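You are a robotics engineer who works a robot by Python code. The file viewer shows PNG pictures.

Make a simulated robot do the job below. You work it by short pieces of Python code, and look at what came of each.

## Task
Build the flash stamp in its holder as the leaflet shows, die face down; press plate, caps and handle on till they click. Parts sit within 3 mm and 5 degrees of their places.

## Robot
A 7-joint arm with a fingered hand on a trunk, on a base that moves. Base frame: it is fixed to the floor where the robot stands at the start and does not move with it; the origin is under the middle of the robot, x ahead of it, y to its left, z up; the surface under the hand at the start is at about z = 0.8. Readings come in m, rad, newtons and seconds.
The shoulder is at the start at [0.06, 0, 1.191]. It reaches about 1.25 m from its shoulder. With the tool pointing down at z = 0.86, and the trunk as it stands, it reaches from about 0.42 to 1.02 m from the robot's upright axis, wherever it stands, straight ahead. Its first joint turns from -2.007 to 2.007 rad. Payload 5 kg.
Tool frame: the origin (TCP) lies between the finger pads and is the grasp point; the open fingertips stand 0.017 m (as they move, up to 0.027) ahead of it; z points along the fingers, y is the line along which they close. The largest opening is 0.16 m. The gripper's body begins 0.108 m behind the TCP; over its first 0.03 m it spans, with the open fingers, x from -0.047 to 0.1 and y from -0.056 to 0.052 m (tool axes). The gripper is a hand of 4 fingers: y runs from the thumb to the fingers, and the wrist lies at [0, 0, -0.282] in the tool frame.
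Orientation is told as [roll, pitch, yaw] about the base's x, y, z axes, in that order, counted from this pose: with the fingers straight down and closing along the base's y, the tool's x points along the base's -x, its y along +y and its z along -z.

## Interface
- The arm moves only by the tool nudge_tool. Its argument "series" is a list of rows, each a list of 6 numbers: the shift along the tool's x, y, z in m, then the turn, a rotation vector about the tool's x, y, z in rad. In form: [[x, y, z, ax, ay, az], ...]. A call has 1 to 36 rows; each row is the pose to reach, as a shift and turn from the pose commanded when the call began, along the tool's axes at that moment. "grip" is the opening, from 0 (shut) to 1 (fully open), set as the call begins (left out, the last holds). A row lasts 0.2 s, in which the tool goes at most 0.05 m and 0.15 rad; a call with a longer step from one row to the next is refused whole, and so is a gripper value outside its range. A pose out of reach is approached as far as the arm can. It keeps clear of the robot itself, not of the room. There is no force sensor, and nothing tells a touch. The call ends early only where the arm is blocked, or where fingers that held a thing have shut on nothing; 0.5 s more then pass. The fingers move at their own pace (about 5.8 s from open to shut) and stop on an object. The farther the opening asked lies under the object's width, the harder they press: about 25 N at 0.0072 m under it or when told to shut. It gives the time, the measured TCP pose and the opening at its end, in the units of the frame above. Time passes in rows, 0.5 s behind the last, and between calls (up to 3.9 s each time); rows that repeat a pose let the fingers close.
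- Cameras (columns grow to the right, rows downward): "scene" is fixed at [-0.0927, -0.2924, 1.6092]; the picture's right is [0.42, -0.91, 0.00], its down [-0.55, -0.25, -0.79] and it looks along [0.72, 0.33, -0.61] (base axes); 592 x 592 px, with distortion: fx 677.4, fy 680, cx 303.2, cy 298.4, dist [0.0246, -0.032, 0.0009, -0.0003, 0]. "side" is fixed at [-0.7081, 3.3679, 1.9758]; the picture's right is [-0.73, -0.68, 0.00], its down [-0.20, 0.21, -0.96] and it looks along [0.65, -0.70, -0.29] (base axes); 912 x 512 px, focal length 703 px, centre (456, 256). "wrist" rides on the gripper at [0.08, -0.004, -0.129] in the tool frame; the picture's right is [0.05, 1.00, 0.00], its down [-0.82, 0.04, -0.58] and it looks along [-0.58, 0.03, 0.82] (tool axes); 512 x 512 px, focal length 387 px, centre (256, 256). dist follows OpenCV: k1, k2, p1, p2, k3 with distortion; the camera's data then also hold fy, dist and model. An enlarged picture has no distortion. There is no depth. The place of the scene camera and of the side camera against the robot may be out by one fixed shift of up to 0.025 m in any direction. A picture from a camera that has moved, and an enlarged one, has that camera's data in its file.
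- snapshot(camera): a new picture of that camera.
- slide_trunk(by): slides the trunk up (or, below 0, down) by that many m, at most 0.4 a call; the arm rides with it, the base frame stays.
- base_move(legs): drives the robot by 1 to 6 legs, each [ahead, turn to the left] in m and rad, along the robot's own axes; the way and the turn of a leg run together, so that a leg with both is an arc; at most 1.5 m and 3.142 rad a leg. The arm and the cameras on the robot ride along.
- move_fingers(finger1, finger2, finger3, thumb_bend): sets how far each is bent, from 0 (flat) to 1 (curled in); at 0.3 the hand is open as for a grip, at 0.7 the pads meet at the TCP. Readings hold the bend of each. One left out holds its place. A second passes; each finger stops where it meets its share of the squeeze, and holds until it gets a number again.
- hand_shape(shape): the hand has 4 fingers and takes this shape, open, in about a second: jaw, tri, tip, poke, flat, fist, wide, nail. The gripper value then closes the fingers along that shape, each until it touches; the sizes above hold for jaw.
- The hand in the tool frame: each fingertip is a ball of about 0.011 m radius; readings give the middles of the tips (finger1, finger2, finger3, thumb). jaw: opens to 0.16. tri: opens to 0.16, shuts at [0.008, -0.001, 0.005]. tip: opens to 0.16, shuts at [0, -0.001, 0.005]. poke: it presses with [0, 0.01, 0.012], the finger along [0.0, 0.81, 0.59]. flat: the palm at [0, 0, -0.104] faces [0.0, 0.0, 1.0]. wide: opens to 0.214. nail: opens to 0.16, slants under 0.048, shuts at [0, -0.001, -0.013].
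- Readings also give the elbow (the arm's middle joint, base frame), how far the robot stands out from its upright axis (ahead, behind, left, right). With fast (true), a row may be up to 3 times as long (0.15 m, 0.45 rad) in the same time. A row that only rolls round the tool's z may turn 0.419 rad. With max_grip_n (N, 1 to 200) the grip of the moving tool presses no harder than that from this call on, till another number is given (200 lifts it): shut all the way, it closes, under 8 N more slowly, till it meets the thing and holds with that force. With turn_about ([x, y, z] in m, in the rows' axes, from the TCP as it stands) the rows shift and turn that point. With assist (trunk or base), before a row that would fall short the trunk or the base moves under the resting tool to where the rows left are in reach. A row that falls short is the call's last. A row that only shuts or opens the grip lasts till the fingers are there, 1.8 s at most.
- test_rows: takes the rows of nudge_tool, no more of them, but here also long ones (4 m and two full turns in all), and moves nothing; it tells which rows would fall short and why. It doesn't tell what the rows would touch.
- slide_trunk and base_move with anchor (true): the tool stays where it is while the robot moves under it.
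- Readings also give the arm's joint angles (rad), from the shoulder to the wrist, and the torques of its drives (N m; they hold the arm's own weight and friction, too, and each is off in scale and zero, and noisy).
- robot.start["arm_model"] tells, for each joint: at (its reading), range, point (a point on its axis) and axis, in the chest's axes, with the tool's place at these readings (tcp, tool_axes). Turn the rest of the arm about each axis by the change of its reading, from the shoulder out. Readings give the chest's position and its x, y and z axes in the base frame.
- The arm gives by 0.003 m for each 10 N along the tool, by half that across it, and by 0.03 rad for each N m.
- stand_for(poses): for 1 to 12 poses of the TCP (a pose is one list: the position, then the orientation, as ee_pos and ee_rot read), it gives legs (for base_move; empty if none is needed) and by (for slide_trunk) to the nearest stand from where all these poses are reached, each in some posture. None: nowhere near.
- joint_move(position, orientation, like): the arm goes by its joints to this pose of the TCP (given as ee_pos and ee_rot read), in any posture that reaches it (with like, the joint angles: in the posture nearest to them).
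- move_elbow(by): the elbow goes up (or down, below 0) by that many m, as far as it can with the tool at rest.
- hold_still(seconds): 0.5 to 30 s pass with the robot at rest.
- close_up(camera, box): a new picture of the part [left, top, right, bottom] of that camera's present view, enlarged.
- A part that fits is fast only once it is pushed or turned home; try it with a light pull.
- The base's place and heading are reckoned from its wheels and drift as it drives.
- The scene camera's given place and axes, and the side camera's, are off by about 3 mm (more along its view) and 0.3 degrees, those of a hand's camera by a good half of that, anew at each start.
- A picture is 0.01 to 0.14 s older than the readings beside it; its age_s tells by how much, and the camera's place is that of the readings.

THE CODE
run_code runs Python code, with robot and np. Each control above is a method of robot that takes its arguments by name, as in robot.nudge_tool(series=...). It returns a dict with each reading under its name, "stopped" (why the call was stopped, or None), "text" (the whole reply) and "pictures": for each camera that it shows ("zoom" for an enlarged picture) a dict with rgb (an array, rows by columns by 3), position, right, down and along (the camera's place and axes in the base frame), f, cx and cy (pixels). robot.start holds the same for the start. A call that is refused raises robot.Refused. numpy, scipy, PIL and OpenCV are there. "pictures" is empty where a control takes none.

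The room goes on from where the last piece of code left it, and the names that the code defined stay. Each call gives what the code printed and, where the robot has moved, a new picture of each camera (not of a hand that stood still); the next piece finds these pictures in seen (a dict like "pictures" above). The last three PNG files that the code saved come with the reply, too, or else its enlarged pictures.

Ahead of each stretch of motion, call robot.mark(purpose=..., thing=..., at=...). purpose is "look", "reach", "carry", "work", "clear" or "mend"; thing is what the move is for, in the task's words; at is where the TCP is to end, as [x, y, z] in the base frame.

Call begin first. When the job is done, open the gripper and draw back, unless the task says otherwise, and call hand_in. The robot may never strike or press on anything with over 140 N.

Request:
begin()

```text
The code runs in /workdir/runs/start0.
clock: 0.0
ee_pos: [0.4771, 0.4253, 1.0779]
ee_rot: [0.001, 0.0, 0.0]
opening: 0.1597
shape: jaw
bend: [0.3, 0.3, 0.3, 0.3]
fingertips: [[0.0302, 0.0895, 0.0073], [-0.0001, 0.0906, 0.0073], [-0.03, 0.0906, 0.0075], [-0.0001, -0.0913, 0.0048]]
joint angles: [-0.469, 0.407, 0.4, 1.93, -0.208, 0.845, -0.593]
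joint torques: [1.52, -23.78, 1.81, -13.41, 0.36, 0.53, 0.18]
elbow: [0.2583, 0.1211, 1.6311]
trunk travel left (down, up): [-0.546, 0.444]
robot x, y, heading: [0.0037, 0.0016, 0.002]
stands out: [0.542, 0.31, 0.528, 0.35]
chest position: [0.001, 0.0007, 1.1905]
chest axes: [[1.0, 0.0, -0.0001], [0.0, 1.0, -0.0002], [0.0001, 0.0002, 1.0]]
at 0 s; pictures: scene, wrist, side
```

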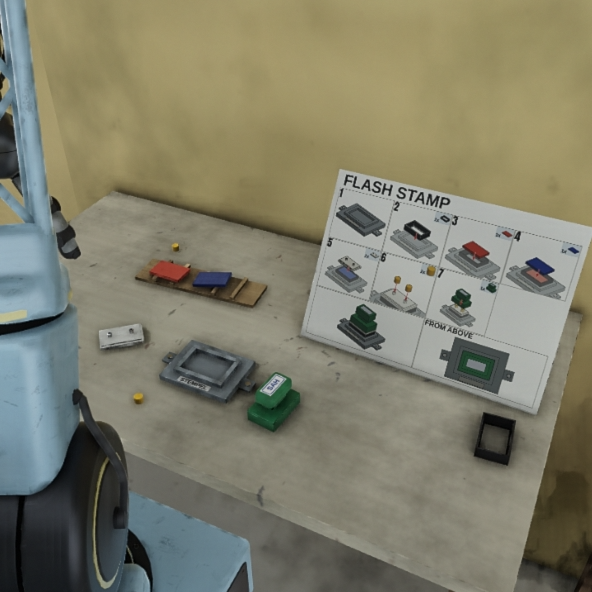

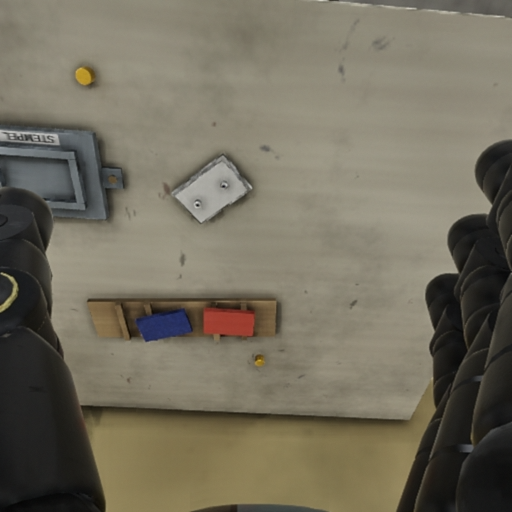

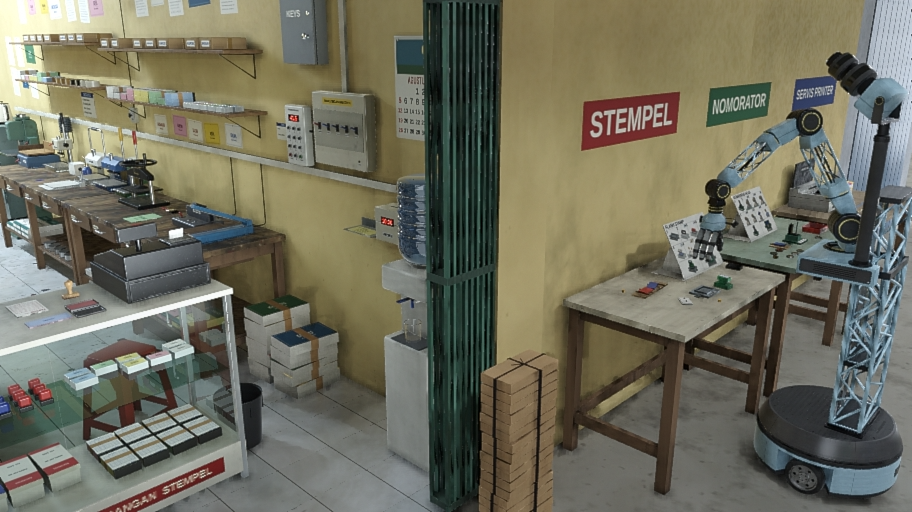

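```python
from PIL import Image
import cv2
def zoom(cam, box, name):
    r = robot.close_up(camera=cam, box=box)
    p = r['pictures']['zoom']
    Image.fromarray(p['rgb']).save(name)
    return p
p=zoom('scene',[300,160,592,420],'a.png'); print(p['rgb'].shape, {k:v for k,v in p.items() if k!='rgb'})
p=zoom('scene',[320,180,450,310],'b.png')
p=zoom('scene',[440,200,590,350],'c.png')
print(robot.start.keys())
print(robot.start['arm_model'])
```

```text
(592, 592, 3) {'position': array([-0.0927, -0.2924,  1.6092]), 'right': array([ 0.4178, -0.9085,  0.    ]), 'down': array([-0.5534, -0.2545, -0.793 ]), 'along': array([ 0.7205,  0.3314, -0.6092]), 'f': 1377.3, 'cx': 6.4, 'cy': 313.0, 'age_s': 0.057}
dict_keys(['stopped', 'text', 'clock', 'ee_pos', 'ee_rot', 'opening', 'shape', 'bend', 'fingertips', 'joint angles', 'joint torques', 'elbow', 'trunk travel left (down, up)', 'robot x, y, heading', 'stands out', 'chest position', 'chest axes', 'pictures', 'arm_model'])
{'at': [-0.46967, 0.40701, 0.39916, 1.93016, -0.20717, 0.84404, -0.59271], 'range': [[-1.95477, 1.95477], [-0.31416, 2.70526], [-2.56563, 2.56563], [0.03491, 2.56563], [-2.86234, 2.86234], [-2.00713, 2.00713], [-3.00197, 3.00197]], 'point': [[0.0599, -0.0002, -0.0999], [0.0599, -0.0003, 0.0001], [0.1128, 0.0265, 0.1376], [0.2611, 0.1206, 0.4428], [0.3457, 0.2303, 0.3764], [0.4766, 0.4246, 0.1683], [0.4766, 0.4246, 0.0983]], 'axis': [[0.0001, 0.0002, -1.0], [-0.4526, 0.8917, 0.0002], [0.3529, 0.179, 0.9184], [-0.7353, 0.6601, 0.1539], [0.4176, 0.62, -0.6642], [-0.8294, 0.5587, 0.0002], [0.0, 0.0003, -1.0]], 'slides': [False, False, False, False, False, False, False], 'tcp': [0.4766, 0.4247, -0.1134], 'tool_axes': [[-1.0, 0.0001, 0.0], [0.0001, 1.0, 0.0003], [0.0, 0.0003, -1.0]]}
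at 0 s; pictures: a.png, b.png, c.png
```

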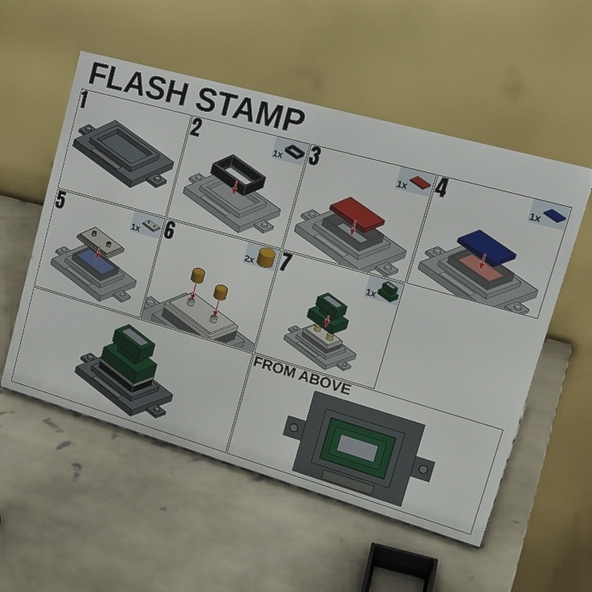

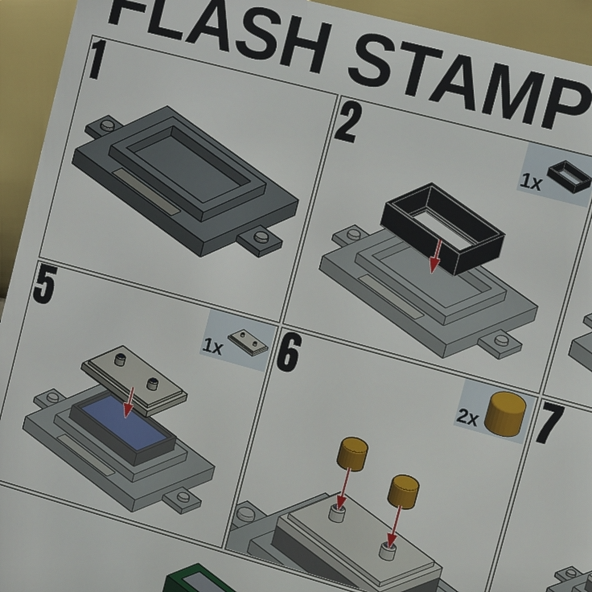

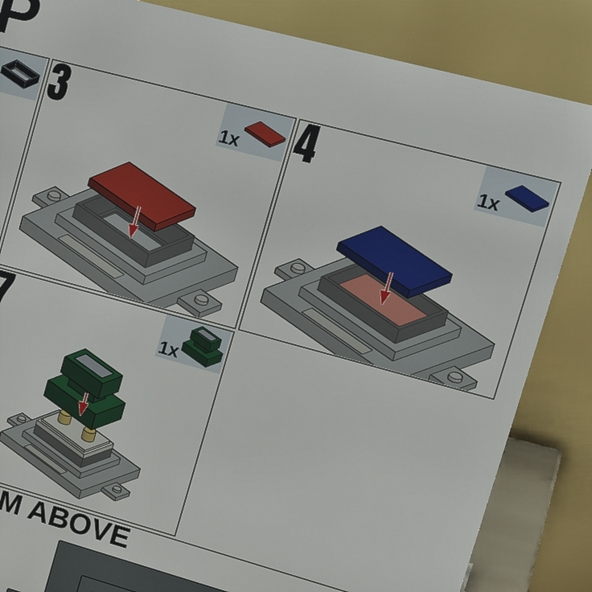

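```python
Z={}
Z['holder']=zoom('scene',[155,320,265,430],'a.png')
Z['rack']=zoom('scene',[130,215,270,355],'b.png')
Z['frame']=zoom('scene',[455,398,535,478],'c.png')
```

```text
at 0 s; pictures: a.png, b.png, c.png
```

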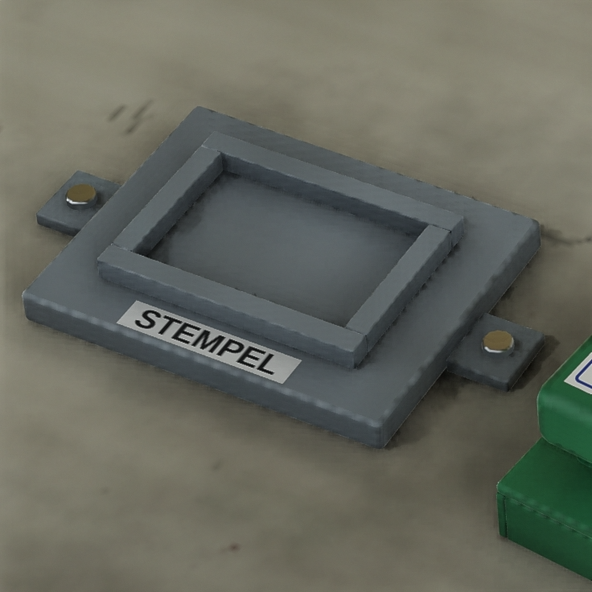

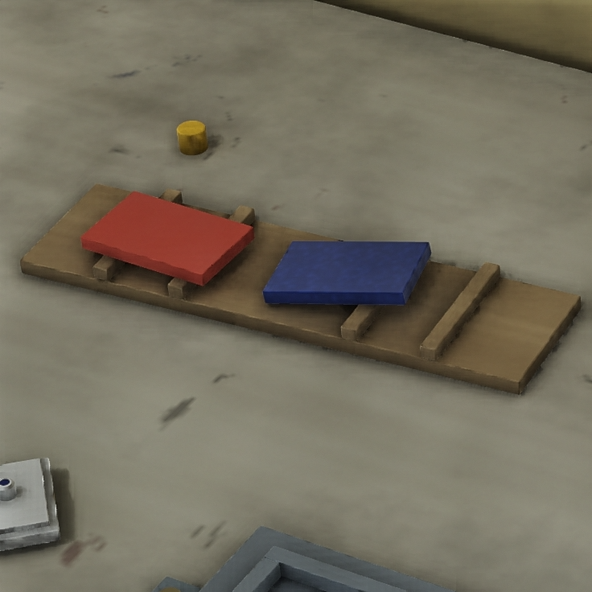

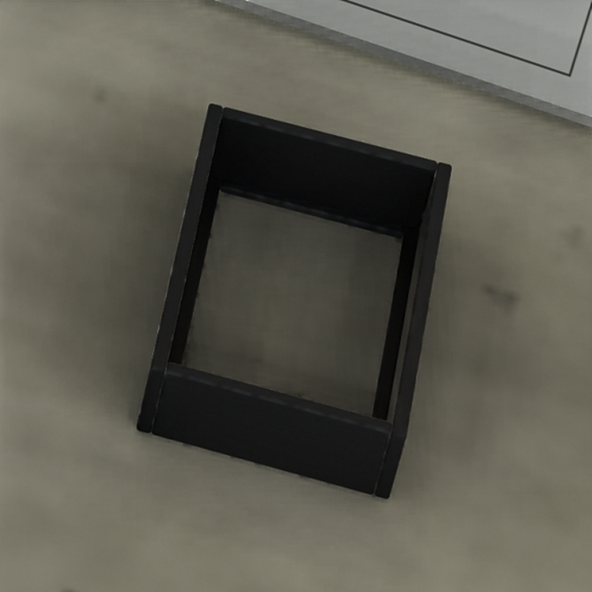

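```python
Z['handle']=zoom('scene',[232,360,312,440],'a.png')
Z['plate']=zoom('scene',[80,310,180,410],'b.png')
zoom('scene',[420,310,530,420],'c.png')
```

```text
at 0 s; pictures: a.png, b.png, c.png
```

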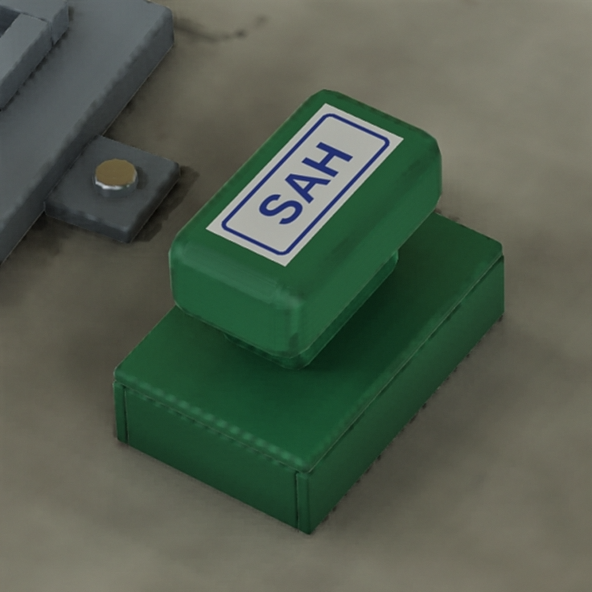

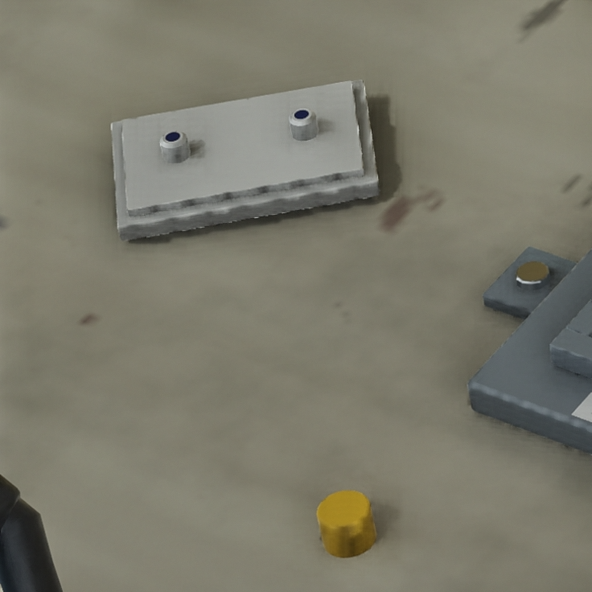

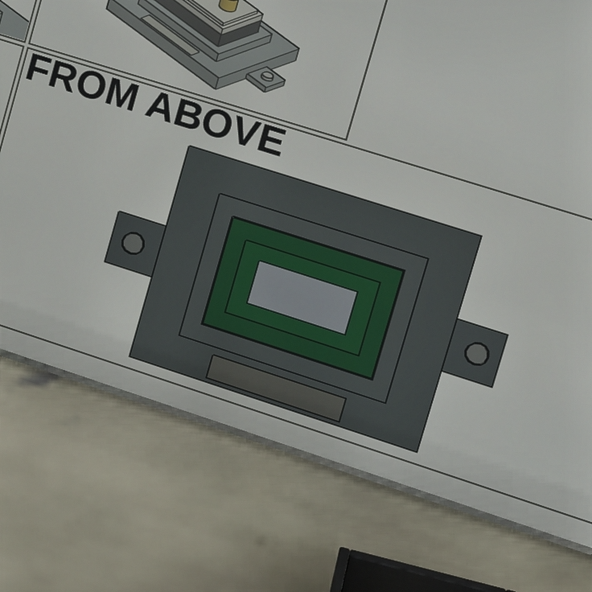

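```python
Z['wrack']=zoom('wrist',[125,245,285,405],'a.png')
Z['wplate']=zoom('wrist',[162,140,262,240],'b.png')
Z['wholder']=zoom('wrist',[0,60,170,230],'c.png')
for k in ['scene','wrist','side']:
    print({a:b for a,b in robot.start['pictures'][k].items() if a!='rgb'})
```

```text
{'position': array([-0.0927, -0.2924,  1.6092]), 'right': array([ 0.4178, -0.9085,  0.    ]), 'down': array([-0.5534, -0.2545, -0.793 ]), 'along': array([ 0.7205,  0.3314, -0.6092]), 'f': 677.4, 'cx': 303.2, 'cy': 298.4, 'fy': 680.0, 'dist': array([ 0.0246, -0.032 ,  0.0009, -0.0003,  0.    ]), 'model': 'radial', 'age_s': 0.057}
{'position': array([0.3953, 0.4202, 1.2067]), 'right': array([-5.260e-02,  9.986e-01, -2.000e-04]), 'down': array([0.815 , 0.0431, 0.5779]), 'along': array([ 0.5771,  0.0302, -0.8161]), 'f': 386.9, 'cx': 256.0, 'cy': 256.0, 'age_s': 0.02}
{'position': array([-0.7081,  3.3679,  1.9758]), 'right': array([-0.7322, -0.6811,  0.    ]), 'down': array([-0.1979,  0.2127, -0.9569]), 'along': array([ 0.6518, -0.7006, -0.2905]), 'f': 703.4, 'cx': 456.0, 'cy': 256.0, 'age_s': 0.113}
at 0 s; pictures: a.png, b.png, c.png
```

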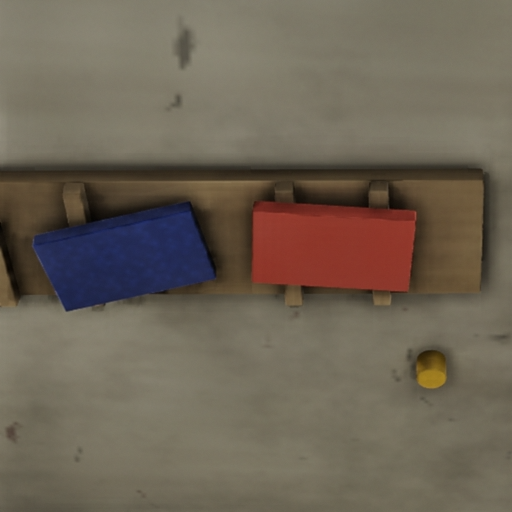

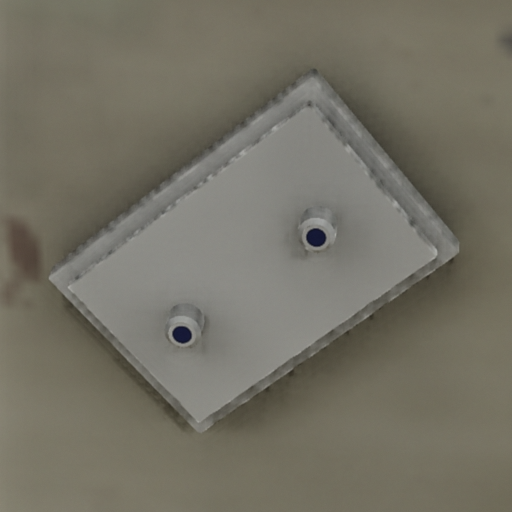

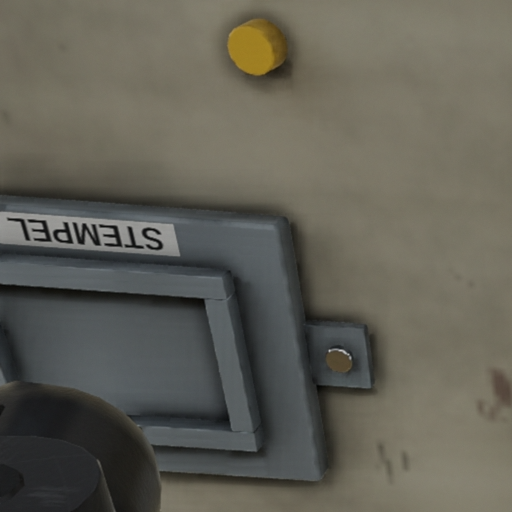

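```python
from scipy.optimize import least_squares
from scipy.spatial.transform import Rotation as Rot
np.set_printoptions(precision=4, suppress=True)
def ray(p,u,v):
    d = p['along'] + p['right']*(u-p['cx'])/p['f'] + p['down']*(v-p['cy'])/p.get('fy',p['f'])
    return np.array(p['position'],float), d/np.linalg.norm(d)
def onz(p,u,v,z,sh=0):
    o,d=ray(p,u,v); o=o+sh
    return o+d*(z-o[2])/d[2]
def proj(p,X,sh=0):
    q=np.asarray(X)-(p['position']+sh)
    return np.stack([p['cx']+p['f']*(q@p['right'])/(q@p['along']), p['cy']+p.get('fy',p['f'])*(q@p['down'])/(q@p['along'])],-1)
def tri(obs):
    A=np.zeros((3,3));b=np.zeros(3)
    for o,d in obs:
        M=np.eye(3)-np.outer(d,d);A+=M;b+=M@o
    X=np.linalg.solve(A,b)
    return X,[np.linalg.norm(np.cross(X-o,d)) for o,d in obs]
pairs=[('nipA',('wplate',316,237),('plate',173,137)),
('nipB',('wplate',181,334),('plate',301,115)),
('bolt',('wholder',339,360),('plate',533,272)),
('cap1',('wholder',253,48),('plate',344,509)),
('cap2',('wrack',431,377),('rack',191,129)),
('die1',('wrack',409,291),('rack',134,192)),
('die2',('wrack',252,283),('rack',254,227)),
('pad1',('wrack',215,276),('rack',291,241)),
('pad2',('wrack',66,310),('rack',431,242))]
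for n,a,b in pairs:
    print(n,tri([ray(Z[a[0]],*a[1:]),ray(Z[b[0]],*b[1:])]))
Z['wdie']=zoom('wrist',[195,290,265,360],'a.png')
Z['die']=zoom('scene',[140,240,200,300],'b.png')
Z['side']=zoom('side',[610,230,770,320],'c.png')
print({k:v for k,v in Z['die'].items() if k!='rgb'})
```

```text
nipA (array([0.5772, 0.3928, 0.8391]), [np.float64(0.007984305085435432), np.float64(0.007984305085435548)])
nipB (array([0.6016, 0.3647, 0.8381]), [np.float64(0.008061309399360507), np.float64(0.00806130939936054)])
bolt (array([0.5828, 0.2731, 0.8253]), [np.float64(0.00858394227619471), np.float64(0.00858394227619465)])
cap1 (array([0.4797, 0.265 , 0.8301]), [np.float64(0.008398316575990536), np.float64(0.008398316575990295)])
cap2 (array([0.8752, 0.4506, 0.8246]), [np.float64(0.008448069375174144), np.float64(0.00844806937517428)])
die1 (array([0.8056, 0.4363, 0.8347]), [np.float64(0.008199683351053406), np.float64(0.008199683351053371)])
die2 (array([0.8031, 0.3679, 0.8359]), [np.float64(0.008322185325063583), np.float64(0.008322185325063883)])
pad1 (array([0.8066, 0.3509, 0.8301]), [np.float64(0.008888421937336948), np.float64(0.008888421937337215)])
pad2 (array([0.8244, 0.2856, 0.837 ]), [np.float64(0.009058660127793985), np.float64(0.009058660127794091)])
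{'position': array([-0.0927, -0.2924,  1.6092]), 'right': array([ 0.4178, -0.9085,  0.    ]), 'down': array([-0.5534, -0.2545, -0.793 ]), 'along': array([ 0.7205,  0.3314, -0.6092]), 'f': 6703.0, 'cx': 1612.5, 'cy': 576.1, 'age_s': 0.057}
at 0 s; pictures: a.png, b.png, c.png
```

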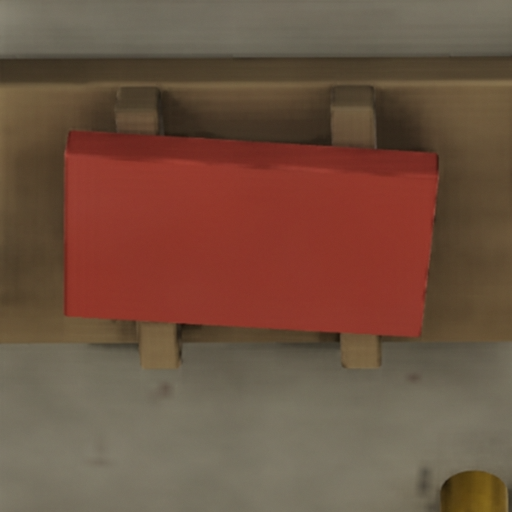

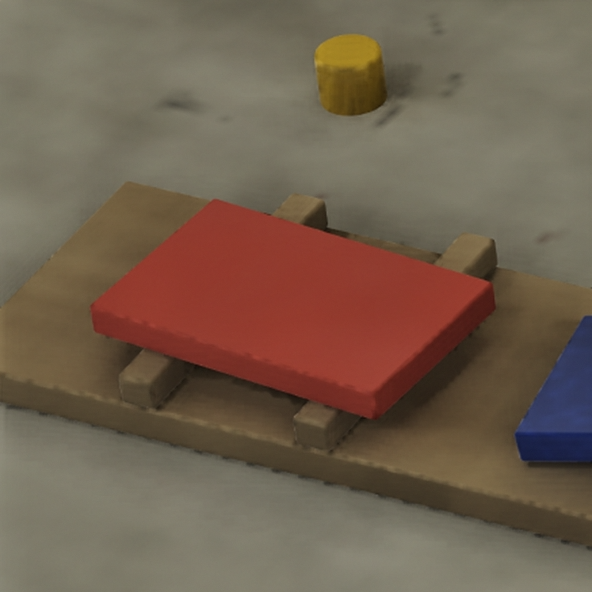

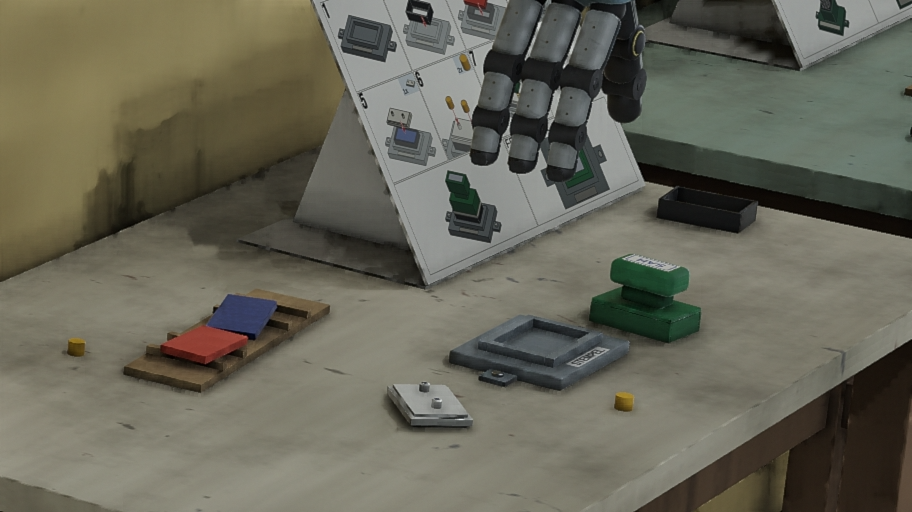

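```python
Z['srack']=zoom('side',[618,275,674,306],'a.png')
Z['splate']=zoom('side',[672,279,728,310],'b.png')
Z['shandle']=zoom('side',[698,260,754,291],'c.png')
```

```text
at 0 s; pictures: a.png, b.png, c.png
```

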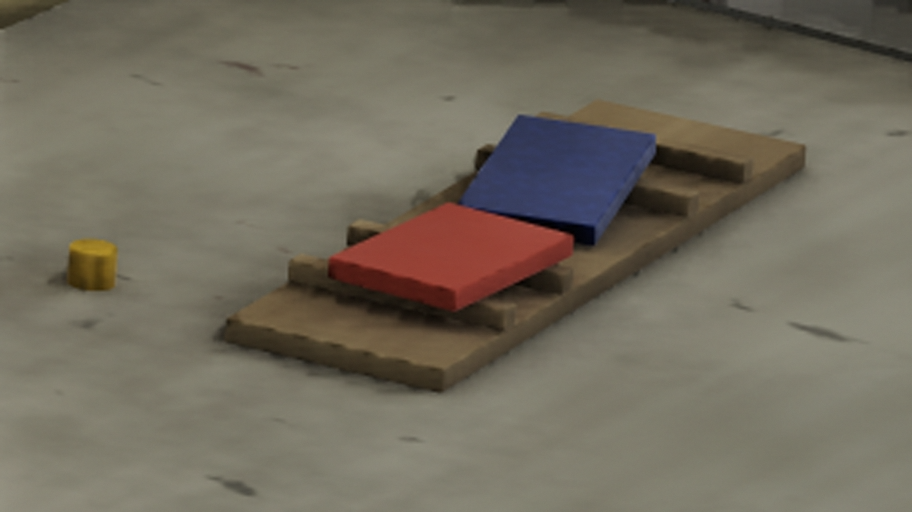

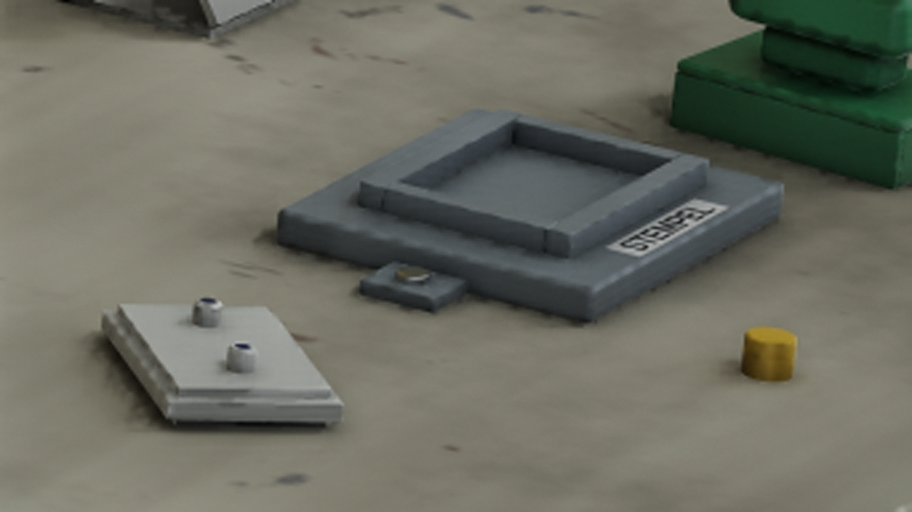

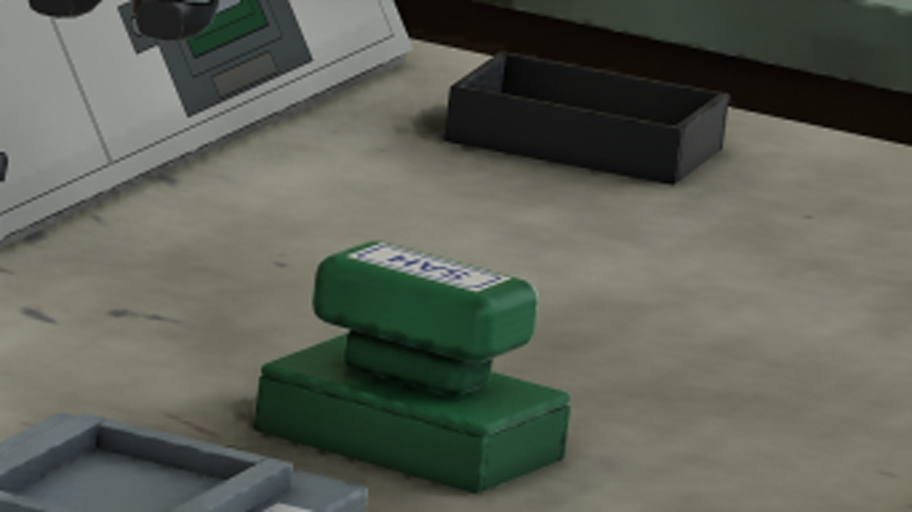

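```python
Z['pad']=zoom('scene',[185,250,245,310],'a.png')
Z['wpad']=zoom('wrist',[125,285,205,365],'b.png')
Z['plate2']=zoom('scene',[92,307,152,367],'c.png')
```

```text
at 0 s; pictures: a.png, b.png, c.png
```

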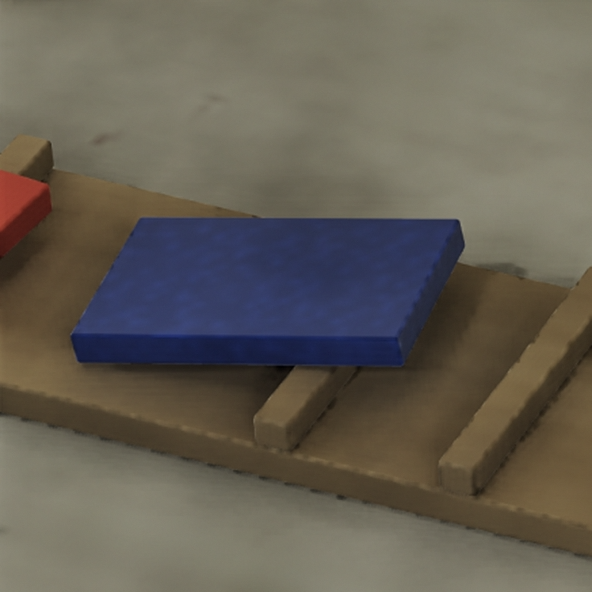

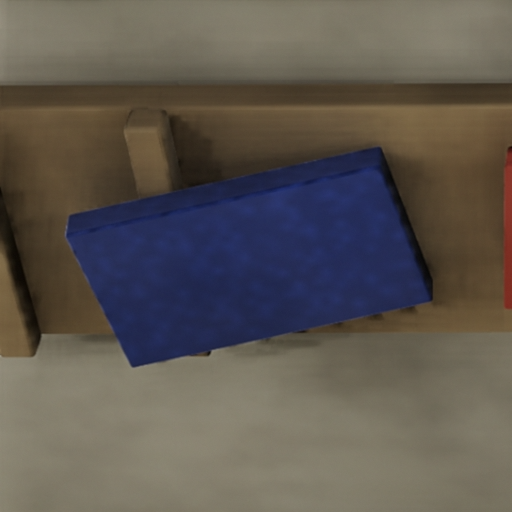

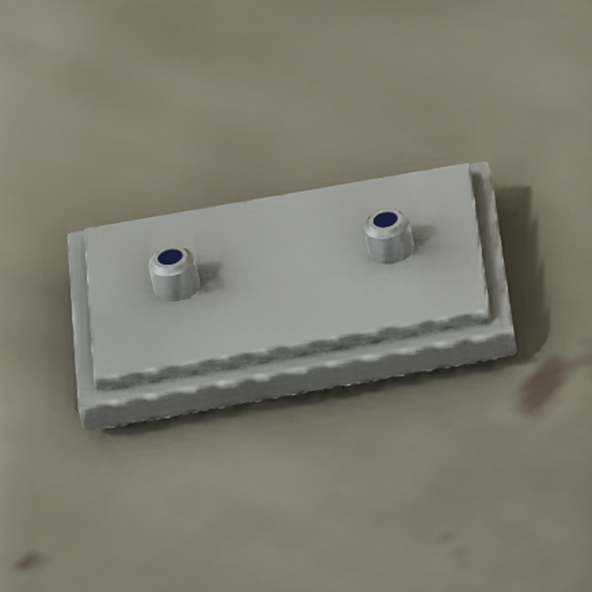

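```python
Z['sfing']=zoom('side',[684,236,734,264],'a.png')
Z['wfing']=zoom('wrist',[332,130,512,310],'b.png')
Z['cfing']=zoom('scene',[30,200,100,270],'c.png')
```

```text
at 0 s; pictures: a.png, b.png, c.png
```

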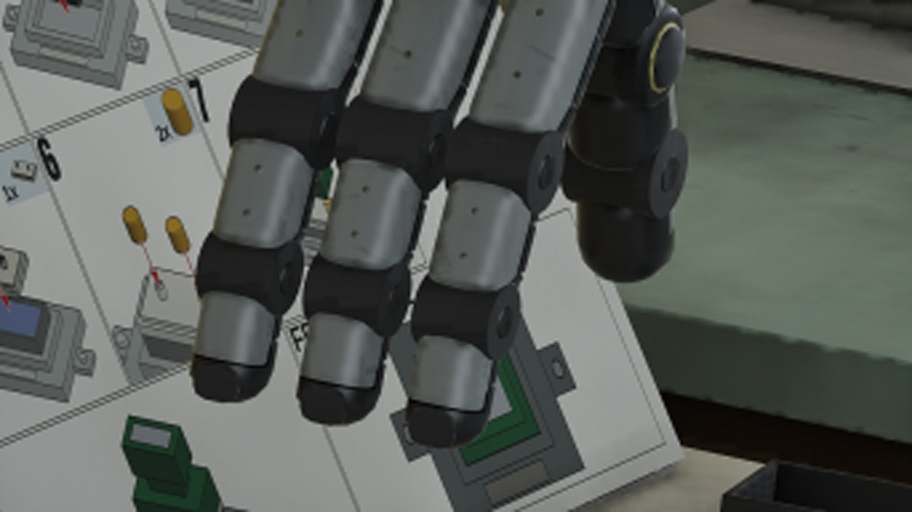

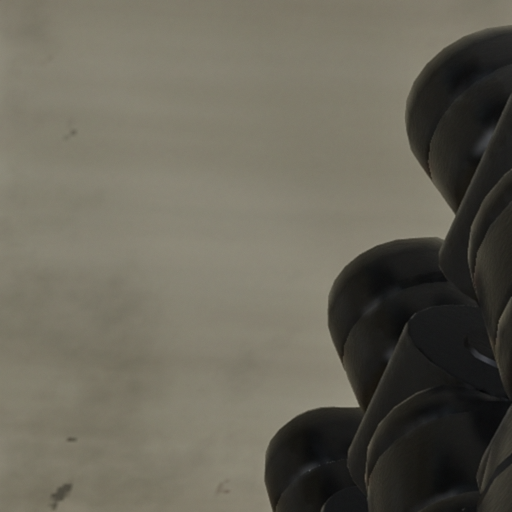

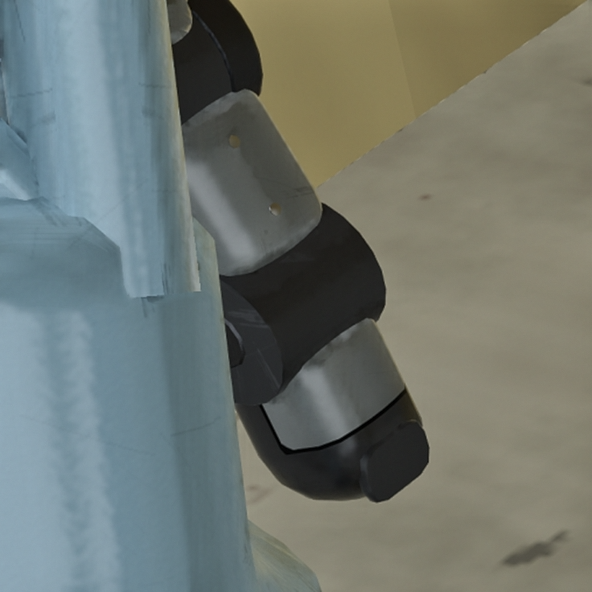

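```python
CAM={k:('wrist' if k.startswith('w') else 'side' if k in('side','srack','splate','shandle','sfing') else 'scene') for k in Z}
VIEW={k:0 for k in Z if CAM[k]=='wrist'}
OBS={
'nipA':[('wplate',316,237),('plate2',170,256),('splate',242,346)],
'nipB':[('wplate',181,334),('plate2',385,219),('splate',207,300)],
'boltL':[('wholder',339,360),('plate',533,272),('splate',412,272)],
'cap1':[('wholder',253,48),('plate',344,509),('splate',770,335)],
'cap2':[('wrack',431,377),('die',348,50),('srack',92,247)],
'die_fp':[('wdie',421,336),('die',216,199),('srack',330,261)],
'die_fm':[('wdie',66,316),('die',493,283),('srack',449,203)],
'die_nm':[('wdie',66,153),('die',376,391),('srack',573,236)],
'die_np':[('wdie',438,175),('die',92,305),('srack',455,292)],
'pad_fp':[('wpad',430,301),('pad',141,218),('srack',460,203)],
'pad_fm':[('wpad',132,367),('pad',459,220),('srack',520,115)],
'pad_nm':[('wpad',66,236),('pad',398,338),('srack',656,135)],
'pad_np':[('wpad',378,166),('pad',72,334),('srack',594,226)],
'rim_np':[('wholder',232,274),('holder',97,260),('splate',570,235)],
'rim_fp':[('wholder',258,450),('holder',213,131),('splate',360,183)],
'lab_np':[('wholder',174,224),('holder',116,322),('splate',641,258)],
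'lab_fp':[('wholder',180,256),('holder',136,301),('splate',606,249)],
'in_np':[('wholder',205,299),('holder',132,251),('splate',547,224)],
'in_fp':[('wholder',231,430),('holder',221,151),('splate',397,186)],
'in_fm':[('holder',429,224),('splate',517,119)],
'in_nm':[('holder',346,328),('splate',676,156)],
'fr_fp':[('frame',209,104),('shandle',450,88)],
'fr_fm':[('frame',452,165),('shandle',503,52)],
'fr_np':[('frame',151,369),('shandle',682,126)],
'fr_nm':[('frame',407,436),('shandle',730,94)],
'frb_np':[('frame',137,430),('shandle',676,183)],
'hd_np':[('handle',114,374),('shandle',486,425)],
'hd_nm':[('handle',308,464),('shandle',570,393)],
'hdb_np':[('handle',118,441),('shandle',480,491)],
'hdb_nm':[('handle',308,535),('shandle',565,455)],
'hl_np':[('handle',206,228),('shandle',476,291)],
'hl_nm':[('handle',285,266),('shandle',512,276)],
'hl_fp':[('handle',325,103),('shandle',347,257)],
'hl_fm':[('handle',404,138),('shandle',384,241)],
'f1':[('sfing',447,408)],'f2':[('sfing',339,385)],'f3':[('sfing',231,364)],'th':[('sfing',626,235),('cfing',335,415)],
}
def Rtool(rpy):
    return Rot.from_euler('xyz',rpy).as_matrix()@np.diag([-1.,1,-1])
s=robot.start
KNOWN={n:(np.array(s['ee_pos'])+Rtool(s['ee_rot'])@np.array(t),0.0015) for n,t in zip(['f1','f2','f3','th'],s['fingertips'])}
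def corr(p,cam,C,view=None):
    R=np.stack([p['right'],p['down'],p['along']],1)
    U,_,Vt=np.linalg.svd(R);R=U@Vt
    c=C[cam];q=dict(p)
    pos=p['position']+(R@c[:3] if cam=='wrist' else c[:3]+C['shift'])
    R2=R@Rot.from_rotvec(c[3:]).as_matrix()
    if view is not None and ('v',view) in C:
        c=C[('v',view)];pos=pos+c[:3];R2=Rot.from_rotvec(c[3:]).as_matrix()@R2
    q['position']=pos;q['right'],q['down'],q['along']=R2.T
    return q
def bundle(extra=None,verbose=True):
    names=[n for n in OBS if len(OBS[n])>1 or n in KNOWN]
    views=sorted(set(VIEW[o[0]] for n in names for o in OBS[n] if o[0] in VIEW))
    X0=[KNOWN[n][0] if n in KNOWN else tri([ray(Z[o[0]],*o[1:3]) for o in OBS[n]])[0] for n in names]
    nc=21+6*len(views)
    def unpack(x):
        C={'shift':x[:3],'scene':x[3:9],'side':x[9:15],'wrist':x[15:21]}
        for i,v in enumerate(views): C[('v',v)]=x[21+6*i:27+6*i]
        return C,dict(zip(names,x[nc:].reshape(-1,3)))
    used=set(o[0] for n in names for o in OBS[n])
    def f(x):
        C,P=unpack(x);r=[C['shift']/0.015]
        for c in('scene','side'): r+= [C[c][:3]/0.003,C[c][3:]/0.004]
        r+=[C['wrist'][:3]/0.0018,C['wrist'][3:]/0.0025]
        for v in views: r+=[C[('v',v)][:3]/0.0004,C[('v',v)][3:]/0.001]
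        cams={k:corr(Z[k],CAM[k],C,VIEW.get(k)) for k in used}
        for n in names:
            if n in KNOWN: r.append((P[n]-KNOWN[n][0])/KNOWN[n][1])
            for o in OBS[n]:
                p=cams[o[0]];d=(P[n]-p['position'])@p['along']
                sg={'wrist':0.0003,'scene':0.0005,'side':0.0009}[CAM[o[0]]]*(3 if n in KNOWN else 1)
                r.append((proj(p,P[n])-np.array(o[1:3]))*d/p['f']/sg)
        if extra: r.append(np.array(extra(P)))
        return np.concatenate(r)
    res=least_squares(f,np.r_[np.zeros(nc),np.ravel(X0)],loss='soft_l1',x_scale=0.001)
    C,P=unpack(res.x)
    if verbose:
        print('cost',res.cost,len(res.fun));print(C)
        for n in names:
            e=[]
            for o in OBS[n]:
                p=corr(Z[o[0]],CAM[o[0]],C,VIEW.get(o[0]));d=(P[n]-p['position'])@p['along']
                e.append(round(float(np.linalg.norm(proj(p,P[n])-o[1:3])*d/p['f']*1000),2))
            print(n,P[n],e)
    return C,P
C,P=bundle()
```

```text
cost 19.577875350618093 223
{'shift': array([-0.0188, -0.0025, -0.0095]), 'scene': array([-0.0006, -0.0002,  0.0002, -0.0004,  0.0023,  0.0006]), 'side': array([ 0.0001,  0.0001, -0.0005, -0.0004, -0.0007,  0.001 ]), 'wrist': array([ 0.0005, -0.0004,  0.0024,  0.0008,  0.0023, -0.0004]), ('v', 0): array([ 0.    ,  0.    , -0.0001,  0.0002,  0.0001,  0.0002])}
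nipA [0.5775 0.3964 0.8198] [0.06, 0.14, 0.09]
nipB [0.6019 0.3673 0.82  ] [0.1, 0.29, 0.38]
boltL [0.5815 0.2736 0.8084] [0.05, 0.12, 0.08]
cap1 [0.4763 0.2648 0.8123] [0.22, 0.66, 0.44]
cap2 [0.8744 0.4533 0.8123] [0.24, 0.57, 0.89]
die_fp [0.8047 0.4387 0.822 ] [0.17, 0.21, 0.98]
die_fm [0.8021 0.3703 0.8228] [0.13, 0.31, 0.28]
die_nm [0.76   0.3712 0.8224] [0.14, 0.47, 0.03]
die_np [0.7622 0.4398 0.8221] [0.05, 0.13, 0.12]
pad_fp [0.8074 0.3527 0.8165] [0.12, 0.45, 0.41]
pad_fm [0.8228 0.2871 0.825 ] [0.05, 0.16, 0.09]
pad_nm [0.782  0.2778 0.8257] [0.03, 0.05, 0.19]
pad_np [0.7668 0.3434 0.8167] [0.07, 0.13, 0.45]
rim_np [0.5467 0.2463 0.8196] [0.29, 2.57, 1.86]
rim_fp [0.6134 0.2426 0.8209] [0.04, 0.08, 0.19]
lab_np [0.5324 0.2279 0.8133] [0.05, 0.08, 0.86]
lab_fp [0.5433 0.2274 0.8133] [0.21, 0.35, 0.69]
in_np [0.5556 0.2359 0.8203] [0.12, 0.29, 2.24]
in_fp [0.6054 0.2346 0.8213] [0.08, 0.31, 1.63]
in_fm [0.603  0.1574 0.8219] [0.05, 0.17]
in_nm [0.5524 0.1578 0.8218] [0.06, 0.2]
fr_fp [ 0.6642 -0.247   0.8217] [0.0, 0.01]
fr_fm [ 0.667  -0.2964  0.8226] [0.12, 0.39]
fr_np [ 0.588  -0.2525  0.823 ] [0.22, 0.76]
fr_nm [ 0.5922 -0.3018  0.8226] [0.1, 0.31]
frb_np [ 0.5883 -0.2526  0.8038] [0.04, 0.12]
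hd_np [0.5132 0.0849 0.8233] [0.18, 0.58]
hd_nm [0.5074 0.0368 0.8233] [0.05, 0.17]
hdb_np [0.513  0.0851 0.8026] [0.03, 0.1]
hdb_nm [0.5064 0.0368 0.8029] [0.09, 0.28]
hl_np [0.5273 0.0691 0.8597] [0.02, 0.05]
hl_nm [0.5242 0.0493 0.8601] [0.11, 0.36]
hl_fp [0.5705 0.0632 0.8597] [0.07, 0.23]
hl_fm [0.5673 0.0431 0.8605] [0.0, 0.01]
f1 [0.4469 0.5148 1.0708] [0.45]
f2 [0.4771 0.5158 1.0709] [0.85]
f3 [0.5072 0.5159 1.0707] [0.7]
th [0.477  0.3338 1.0735] [1.77, 0.16]
at 0 s; pictures: none, as the robot has not moved
```

```python
from scipy.spatial.transform import Slerp
from scipy.ndimage import gaussian_filter1d
deg=np.pi/180
cmd={'p':np.array(s['ee_pos'],float),'R':Rtool([0,0,0])}
LOG=[]
def Ry(yaw,roll=0,pitch=0): return Rtool([roll*deg,pitch*deg,yaw*deg])
def plan(wps,v=0.042,w=0.125,blend=0.0,nmin=2,ramp=3):
    # wps: list of (pos,R); gives smooth list of poses
    ps=[cmd['p']]+[np.array(a,float) for a,b in wps]; Rs=[cmd['R']]
    for a,b in wps: Rs.append(Rs[-1] if b is None else b)
    rv=[Rot.from_matrix(cmd['R'].T@R).as_rotvec() for R in Rs]
    T=[0]
    for i in range(1,len(ps)):
        T.append(T[-1]+max(np.linalg.norm(ps[i]-ps[i-1])/v,np.linalg.norm(rv[i]-rv[i-1])/w,1e-6))
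    T=np.array(T);N=2001;t=np.linspace(0,T[-1],N)
    Q=np.c_[np.array(ps),np.array(rv)]
    D=np.stack([np.interp(t,T,Q[:,k]) for k in range(6)],1)
    if blend>0 and len(wps)>1:
        E=np.r_[2*D[0]-D[:0:-1],D,2*D[-1]-D[-2::-1]]
        D=gaussian_filter1d(E,blend/v/(t[1]-t[0]),axis=0,mode='nearest')[N-1:2*N-1]
    n=nmin
    while True:
        k=np.arange(n)+0.5
        sp=np.sin(np.minimum(1,np.minimum(k,n-k)/ramp)*np.pi/2)
        if sp.sum()>=T[-1]: break
        n+=1
    tt=np.cumsum(sp)/sp.sum()*T[-1]
    return [(np.array([np.interp(x,t,D[:,k]) for k in range(3)]),cmd['R']@Rot.from_rotvec([np.interp(x,t,D[:,k]) for k in range(3,6)]).as_matrix()) for x in tt]
def rows_of(poses):
    return [list(map(float,np.r_[cmd['R'].T@(p-cmd['p']),Rot.from_matrix(cmd['R'].T@R).as_rotvec()])) for p,R in poses]
def tips(r):
    return np.array(r['ee_pos'])+np.array(r['fingertips'])@Rtool(r['ee_rot']).T
def report(r):
    global last
    last=r;LOG.append((cmd['p'].copy(),cmd['R'].copy(),{k:v for k,v in r.items() if k!='pictures'}))
    print('t',r['clock'],'stopped',r['stopped'],'pos',r['ee_pos'],'err mm',np.round((np.array(r['ee_pos'])-cmd['p'])*1000,1),'rot',np.round(np.array(r['ee_rot'])/deg,2),'open',r['opening'])
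    print('  tips',r['fingertips'],'tau',r['joint torques'])
def run(poses,hold=0,**kw):
    poses=list(poses)+[poses[-1]]*hold
    r=robot.nudge_tool(series=rows_of(poses),**kw)
    cmd['p'],cmd['R']=poses[-1][0].copy(),poses[-1][1].copy()
    report(r)
    if r['stopped']: print(r['text'])
    return r
def go(wps,v=0.042,w=0.125,blend=0.0,nmin=2,hold=0,ramp=3,**kw):
    return run(plan(wps,v,w,blend,nmin,ramp),hold,**kw)
def stay(n=1,**kw): return run([(cmd['p'],cmd['R'])]*n,**kw)
def test(poses): print(robot.test_rows(series=rows_of([(np.array(p,float),R) for p,R in poses]))['text'])
test([([0.628,-0.2745,0.9],Ry(4)),([0.628,-0.2745,0.83],Ry(4)),([0.62,-0.2,0.93],Ry(0)),([0.579,0.196,0.92],Ry(-92)),([0.579,0.196,0.84],Ry(-92)),([0.782,0.405,0.87],Ry(-92)),([0.782,0.405,0.82],Ry(-92)),([0.874,0.453,0.86],Ry(-92)),([0.874,0.453,0.80],Ry(-10)),([0.476,0.265,0.80],Ry(-92))])
```

```text
every row is in reach
fingertips at the last pose, as now bent (base frame): [[0.567, 0.292, 0.793], [0.565, 0.262, 0.793], [0.564, 0.232, 0.793], [0.384, 0.268, 0.796]]
at 0 s; pictures: scene, wrist, side
```

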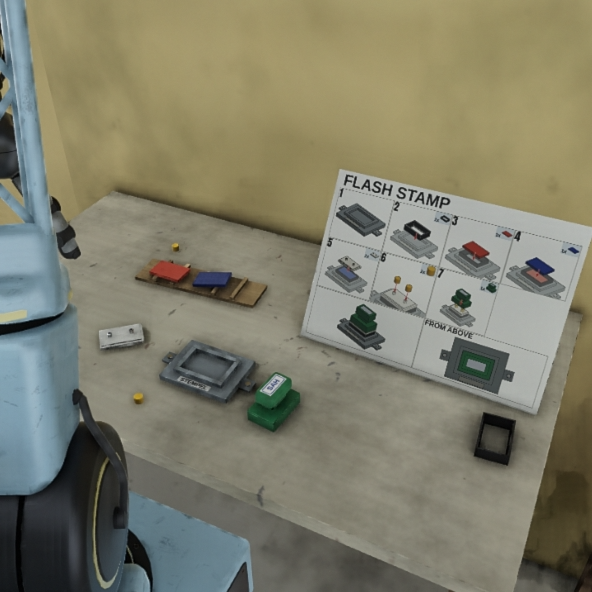

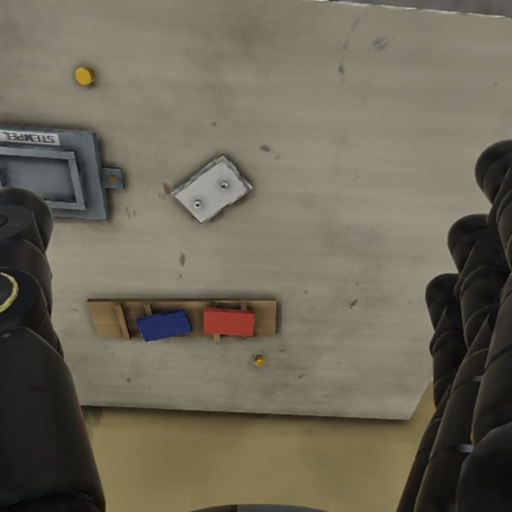

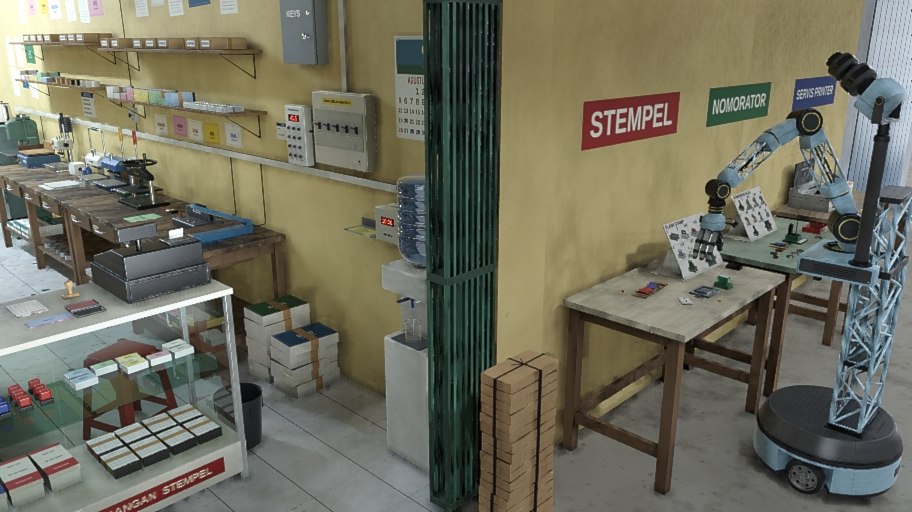

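```python
pc=corr(robot.start['pictures']['scene'],'scene',C)
print('leaflet foot',onz(pc,302,334,0.803),onz(pc,538,415,0.803))
robot.mark(purpose='reach',thing='frame',at=[0.628,-0.2745,0.832])
r=go([([0.535,0.16,0.985],Ry(1.5))],grip=0.85)
nview=0
def shot(key,cam,box,fn='a.png',newview=False):
    Z[key]=zoom(cam,box,fn);CAM[key]=cam
    if cam=='wrist': VIEW[key]=len(LOG)
    return Z[key]
def boxat(cam,X,half):
    p=corr(robot.snapshot(camera=cam)['pictures'][cam],cam,C)
    X=np.array(X,float);u=proj(p,X);h=half*p['f']/((X-p['position'])@p['along'])
    H,W=p['rgb'].shape[:2];hx=h;hy=h*H/W
    hx=min(hx,W/2);hy=min(hy,H/2)
    cx=np.clip(u[0],hx,W-hx);cy=np.clip(u[1],hy,H-hy)
    return [int(round(cx-hx)),int(round(cy-hy)),int(round(cx-hx))+int(2*hx),int(round(cy-hy))+int(2*hy)]
def look(key,cam,X,half,fn='a.png'): return shot(key,cam,boxat(cam,X,half),fn)
look('w1holder','wrist',[0.579,0.196,0.82],0.095,'a.png')
look('w1handle','wrist',[0.547,0.056,0.83],0.06,'b.png')
look('w1pocket','wrist',[0.579,0.196,0.82],0.056,'c.png')
p=Z['w1holder'];print(Rtool(r['ee_rot']).T@(p['position']-r['ee_pos']))
```

```text
leaflet foot [0.7344 0.0935 0.803 ] [ 0.7119 -0.3268  0.803 ]
t 2.2 stopped None pos [0.5337, 0.1594, 0.984] err mm [-1.3 -0.6 -1. ] rot [0.17 0.06 1.72] open 0.1352
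  tips [[0.0299, 0.0779, 0.0063], [0.0002, 0.077, 0.0069], [-0.0302, 0.0785, 0.007], [-0.0005, -0.08, 0.0042]] tau [0.38, -21.42, 1.08, -10.19, 0.31, 0.47, 0.16]
[ 0.0805 -0.0032 -0.1282]
at 2 s; pictures: scene, wrist, side, a.png, b.png, c.png
```

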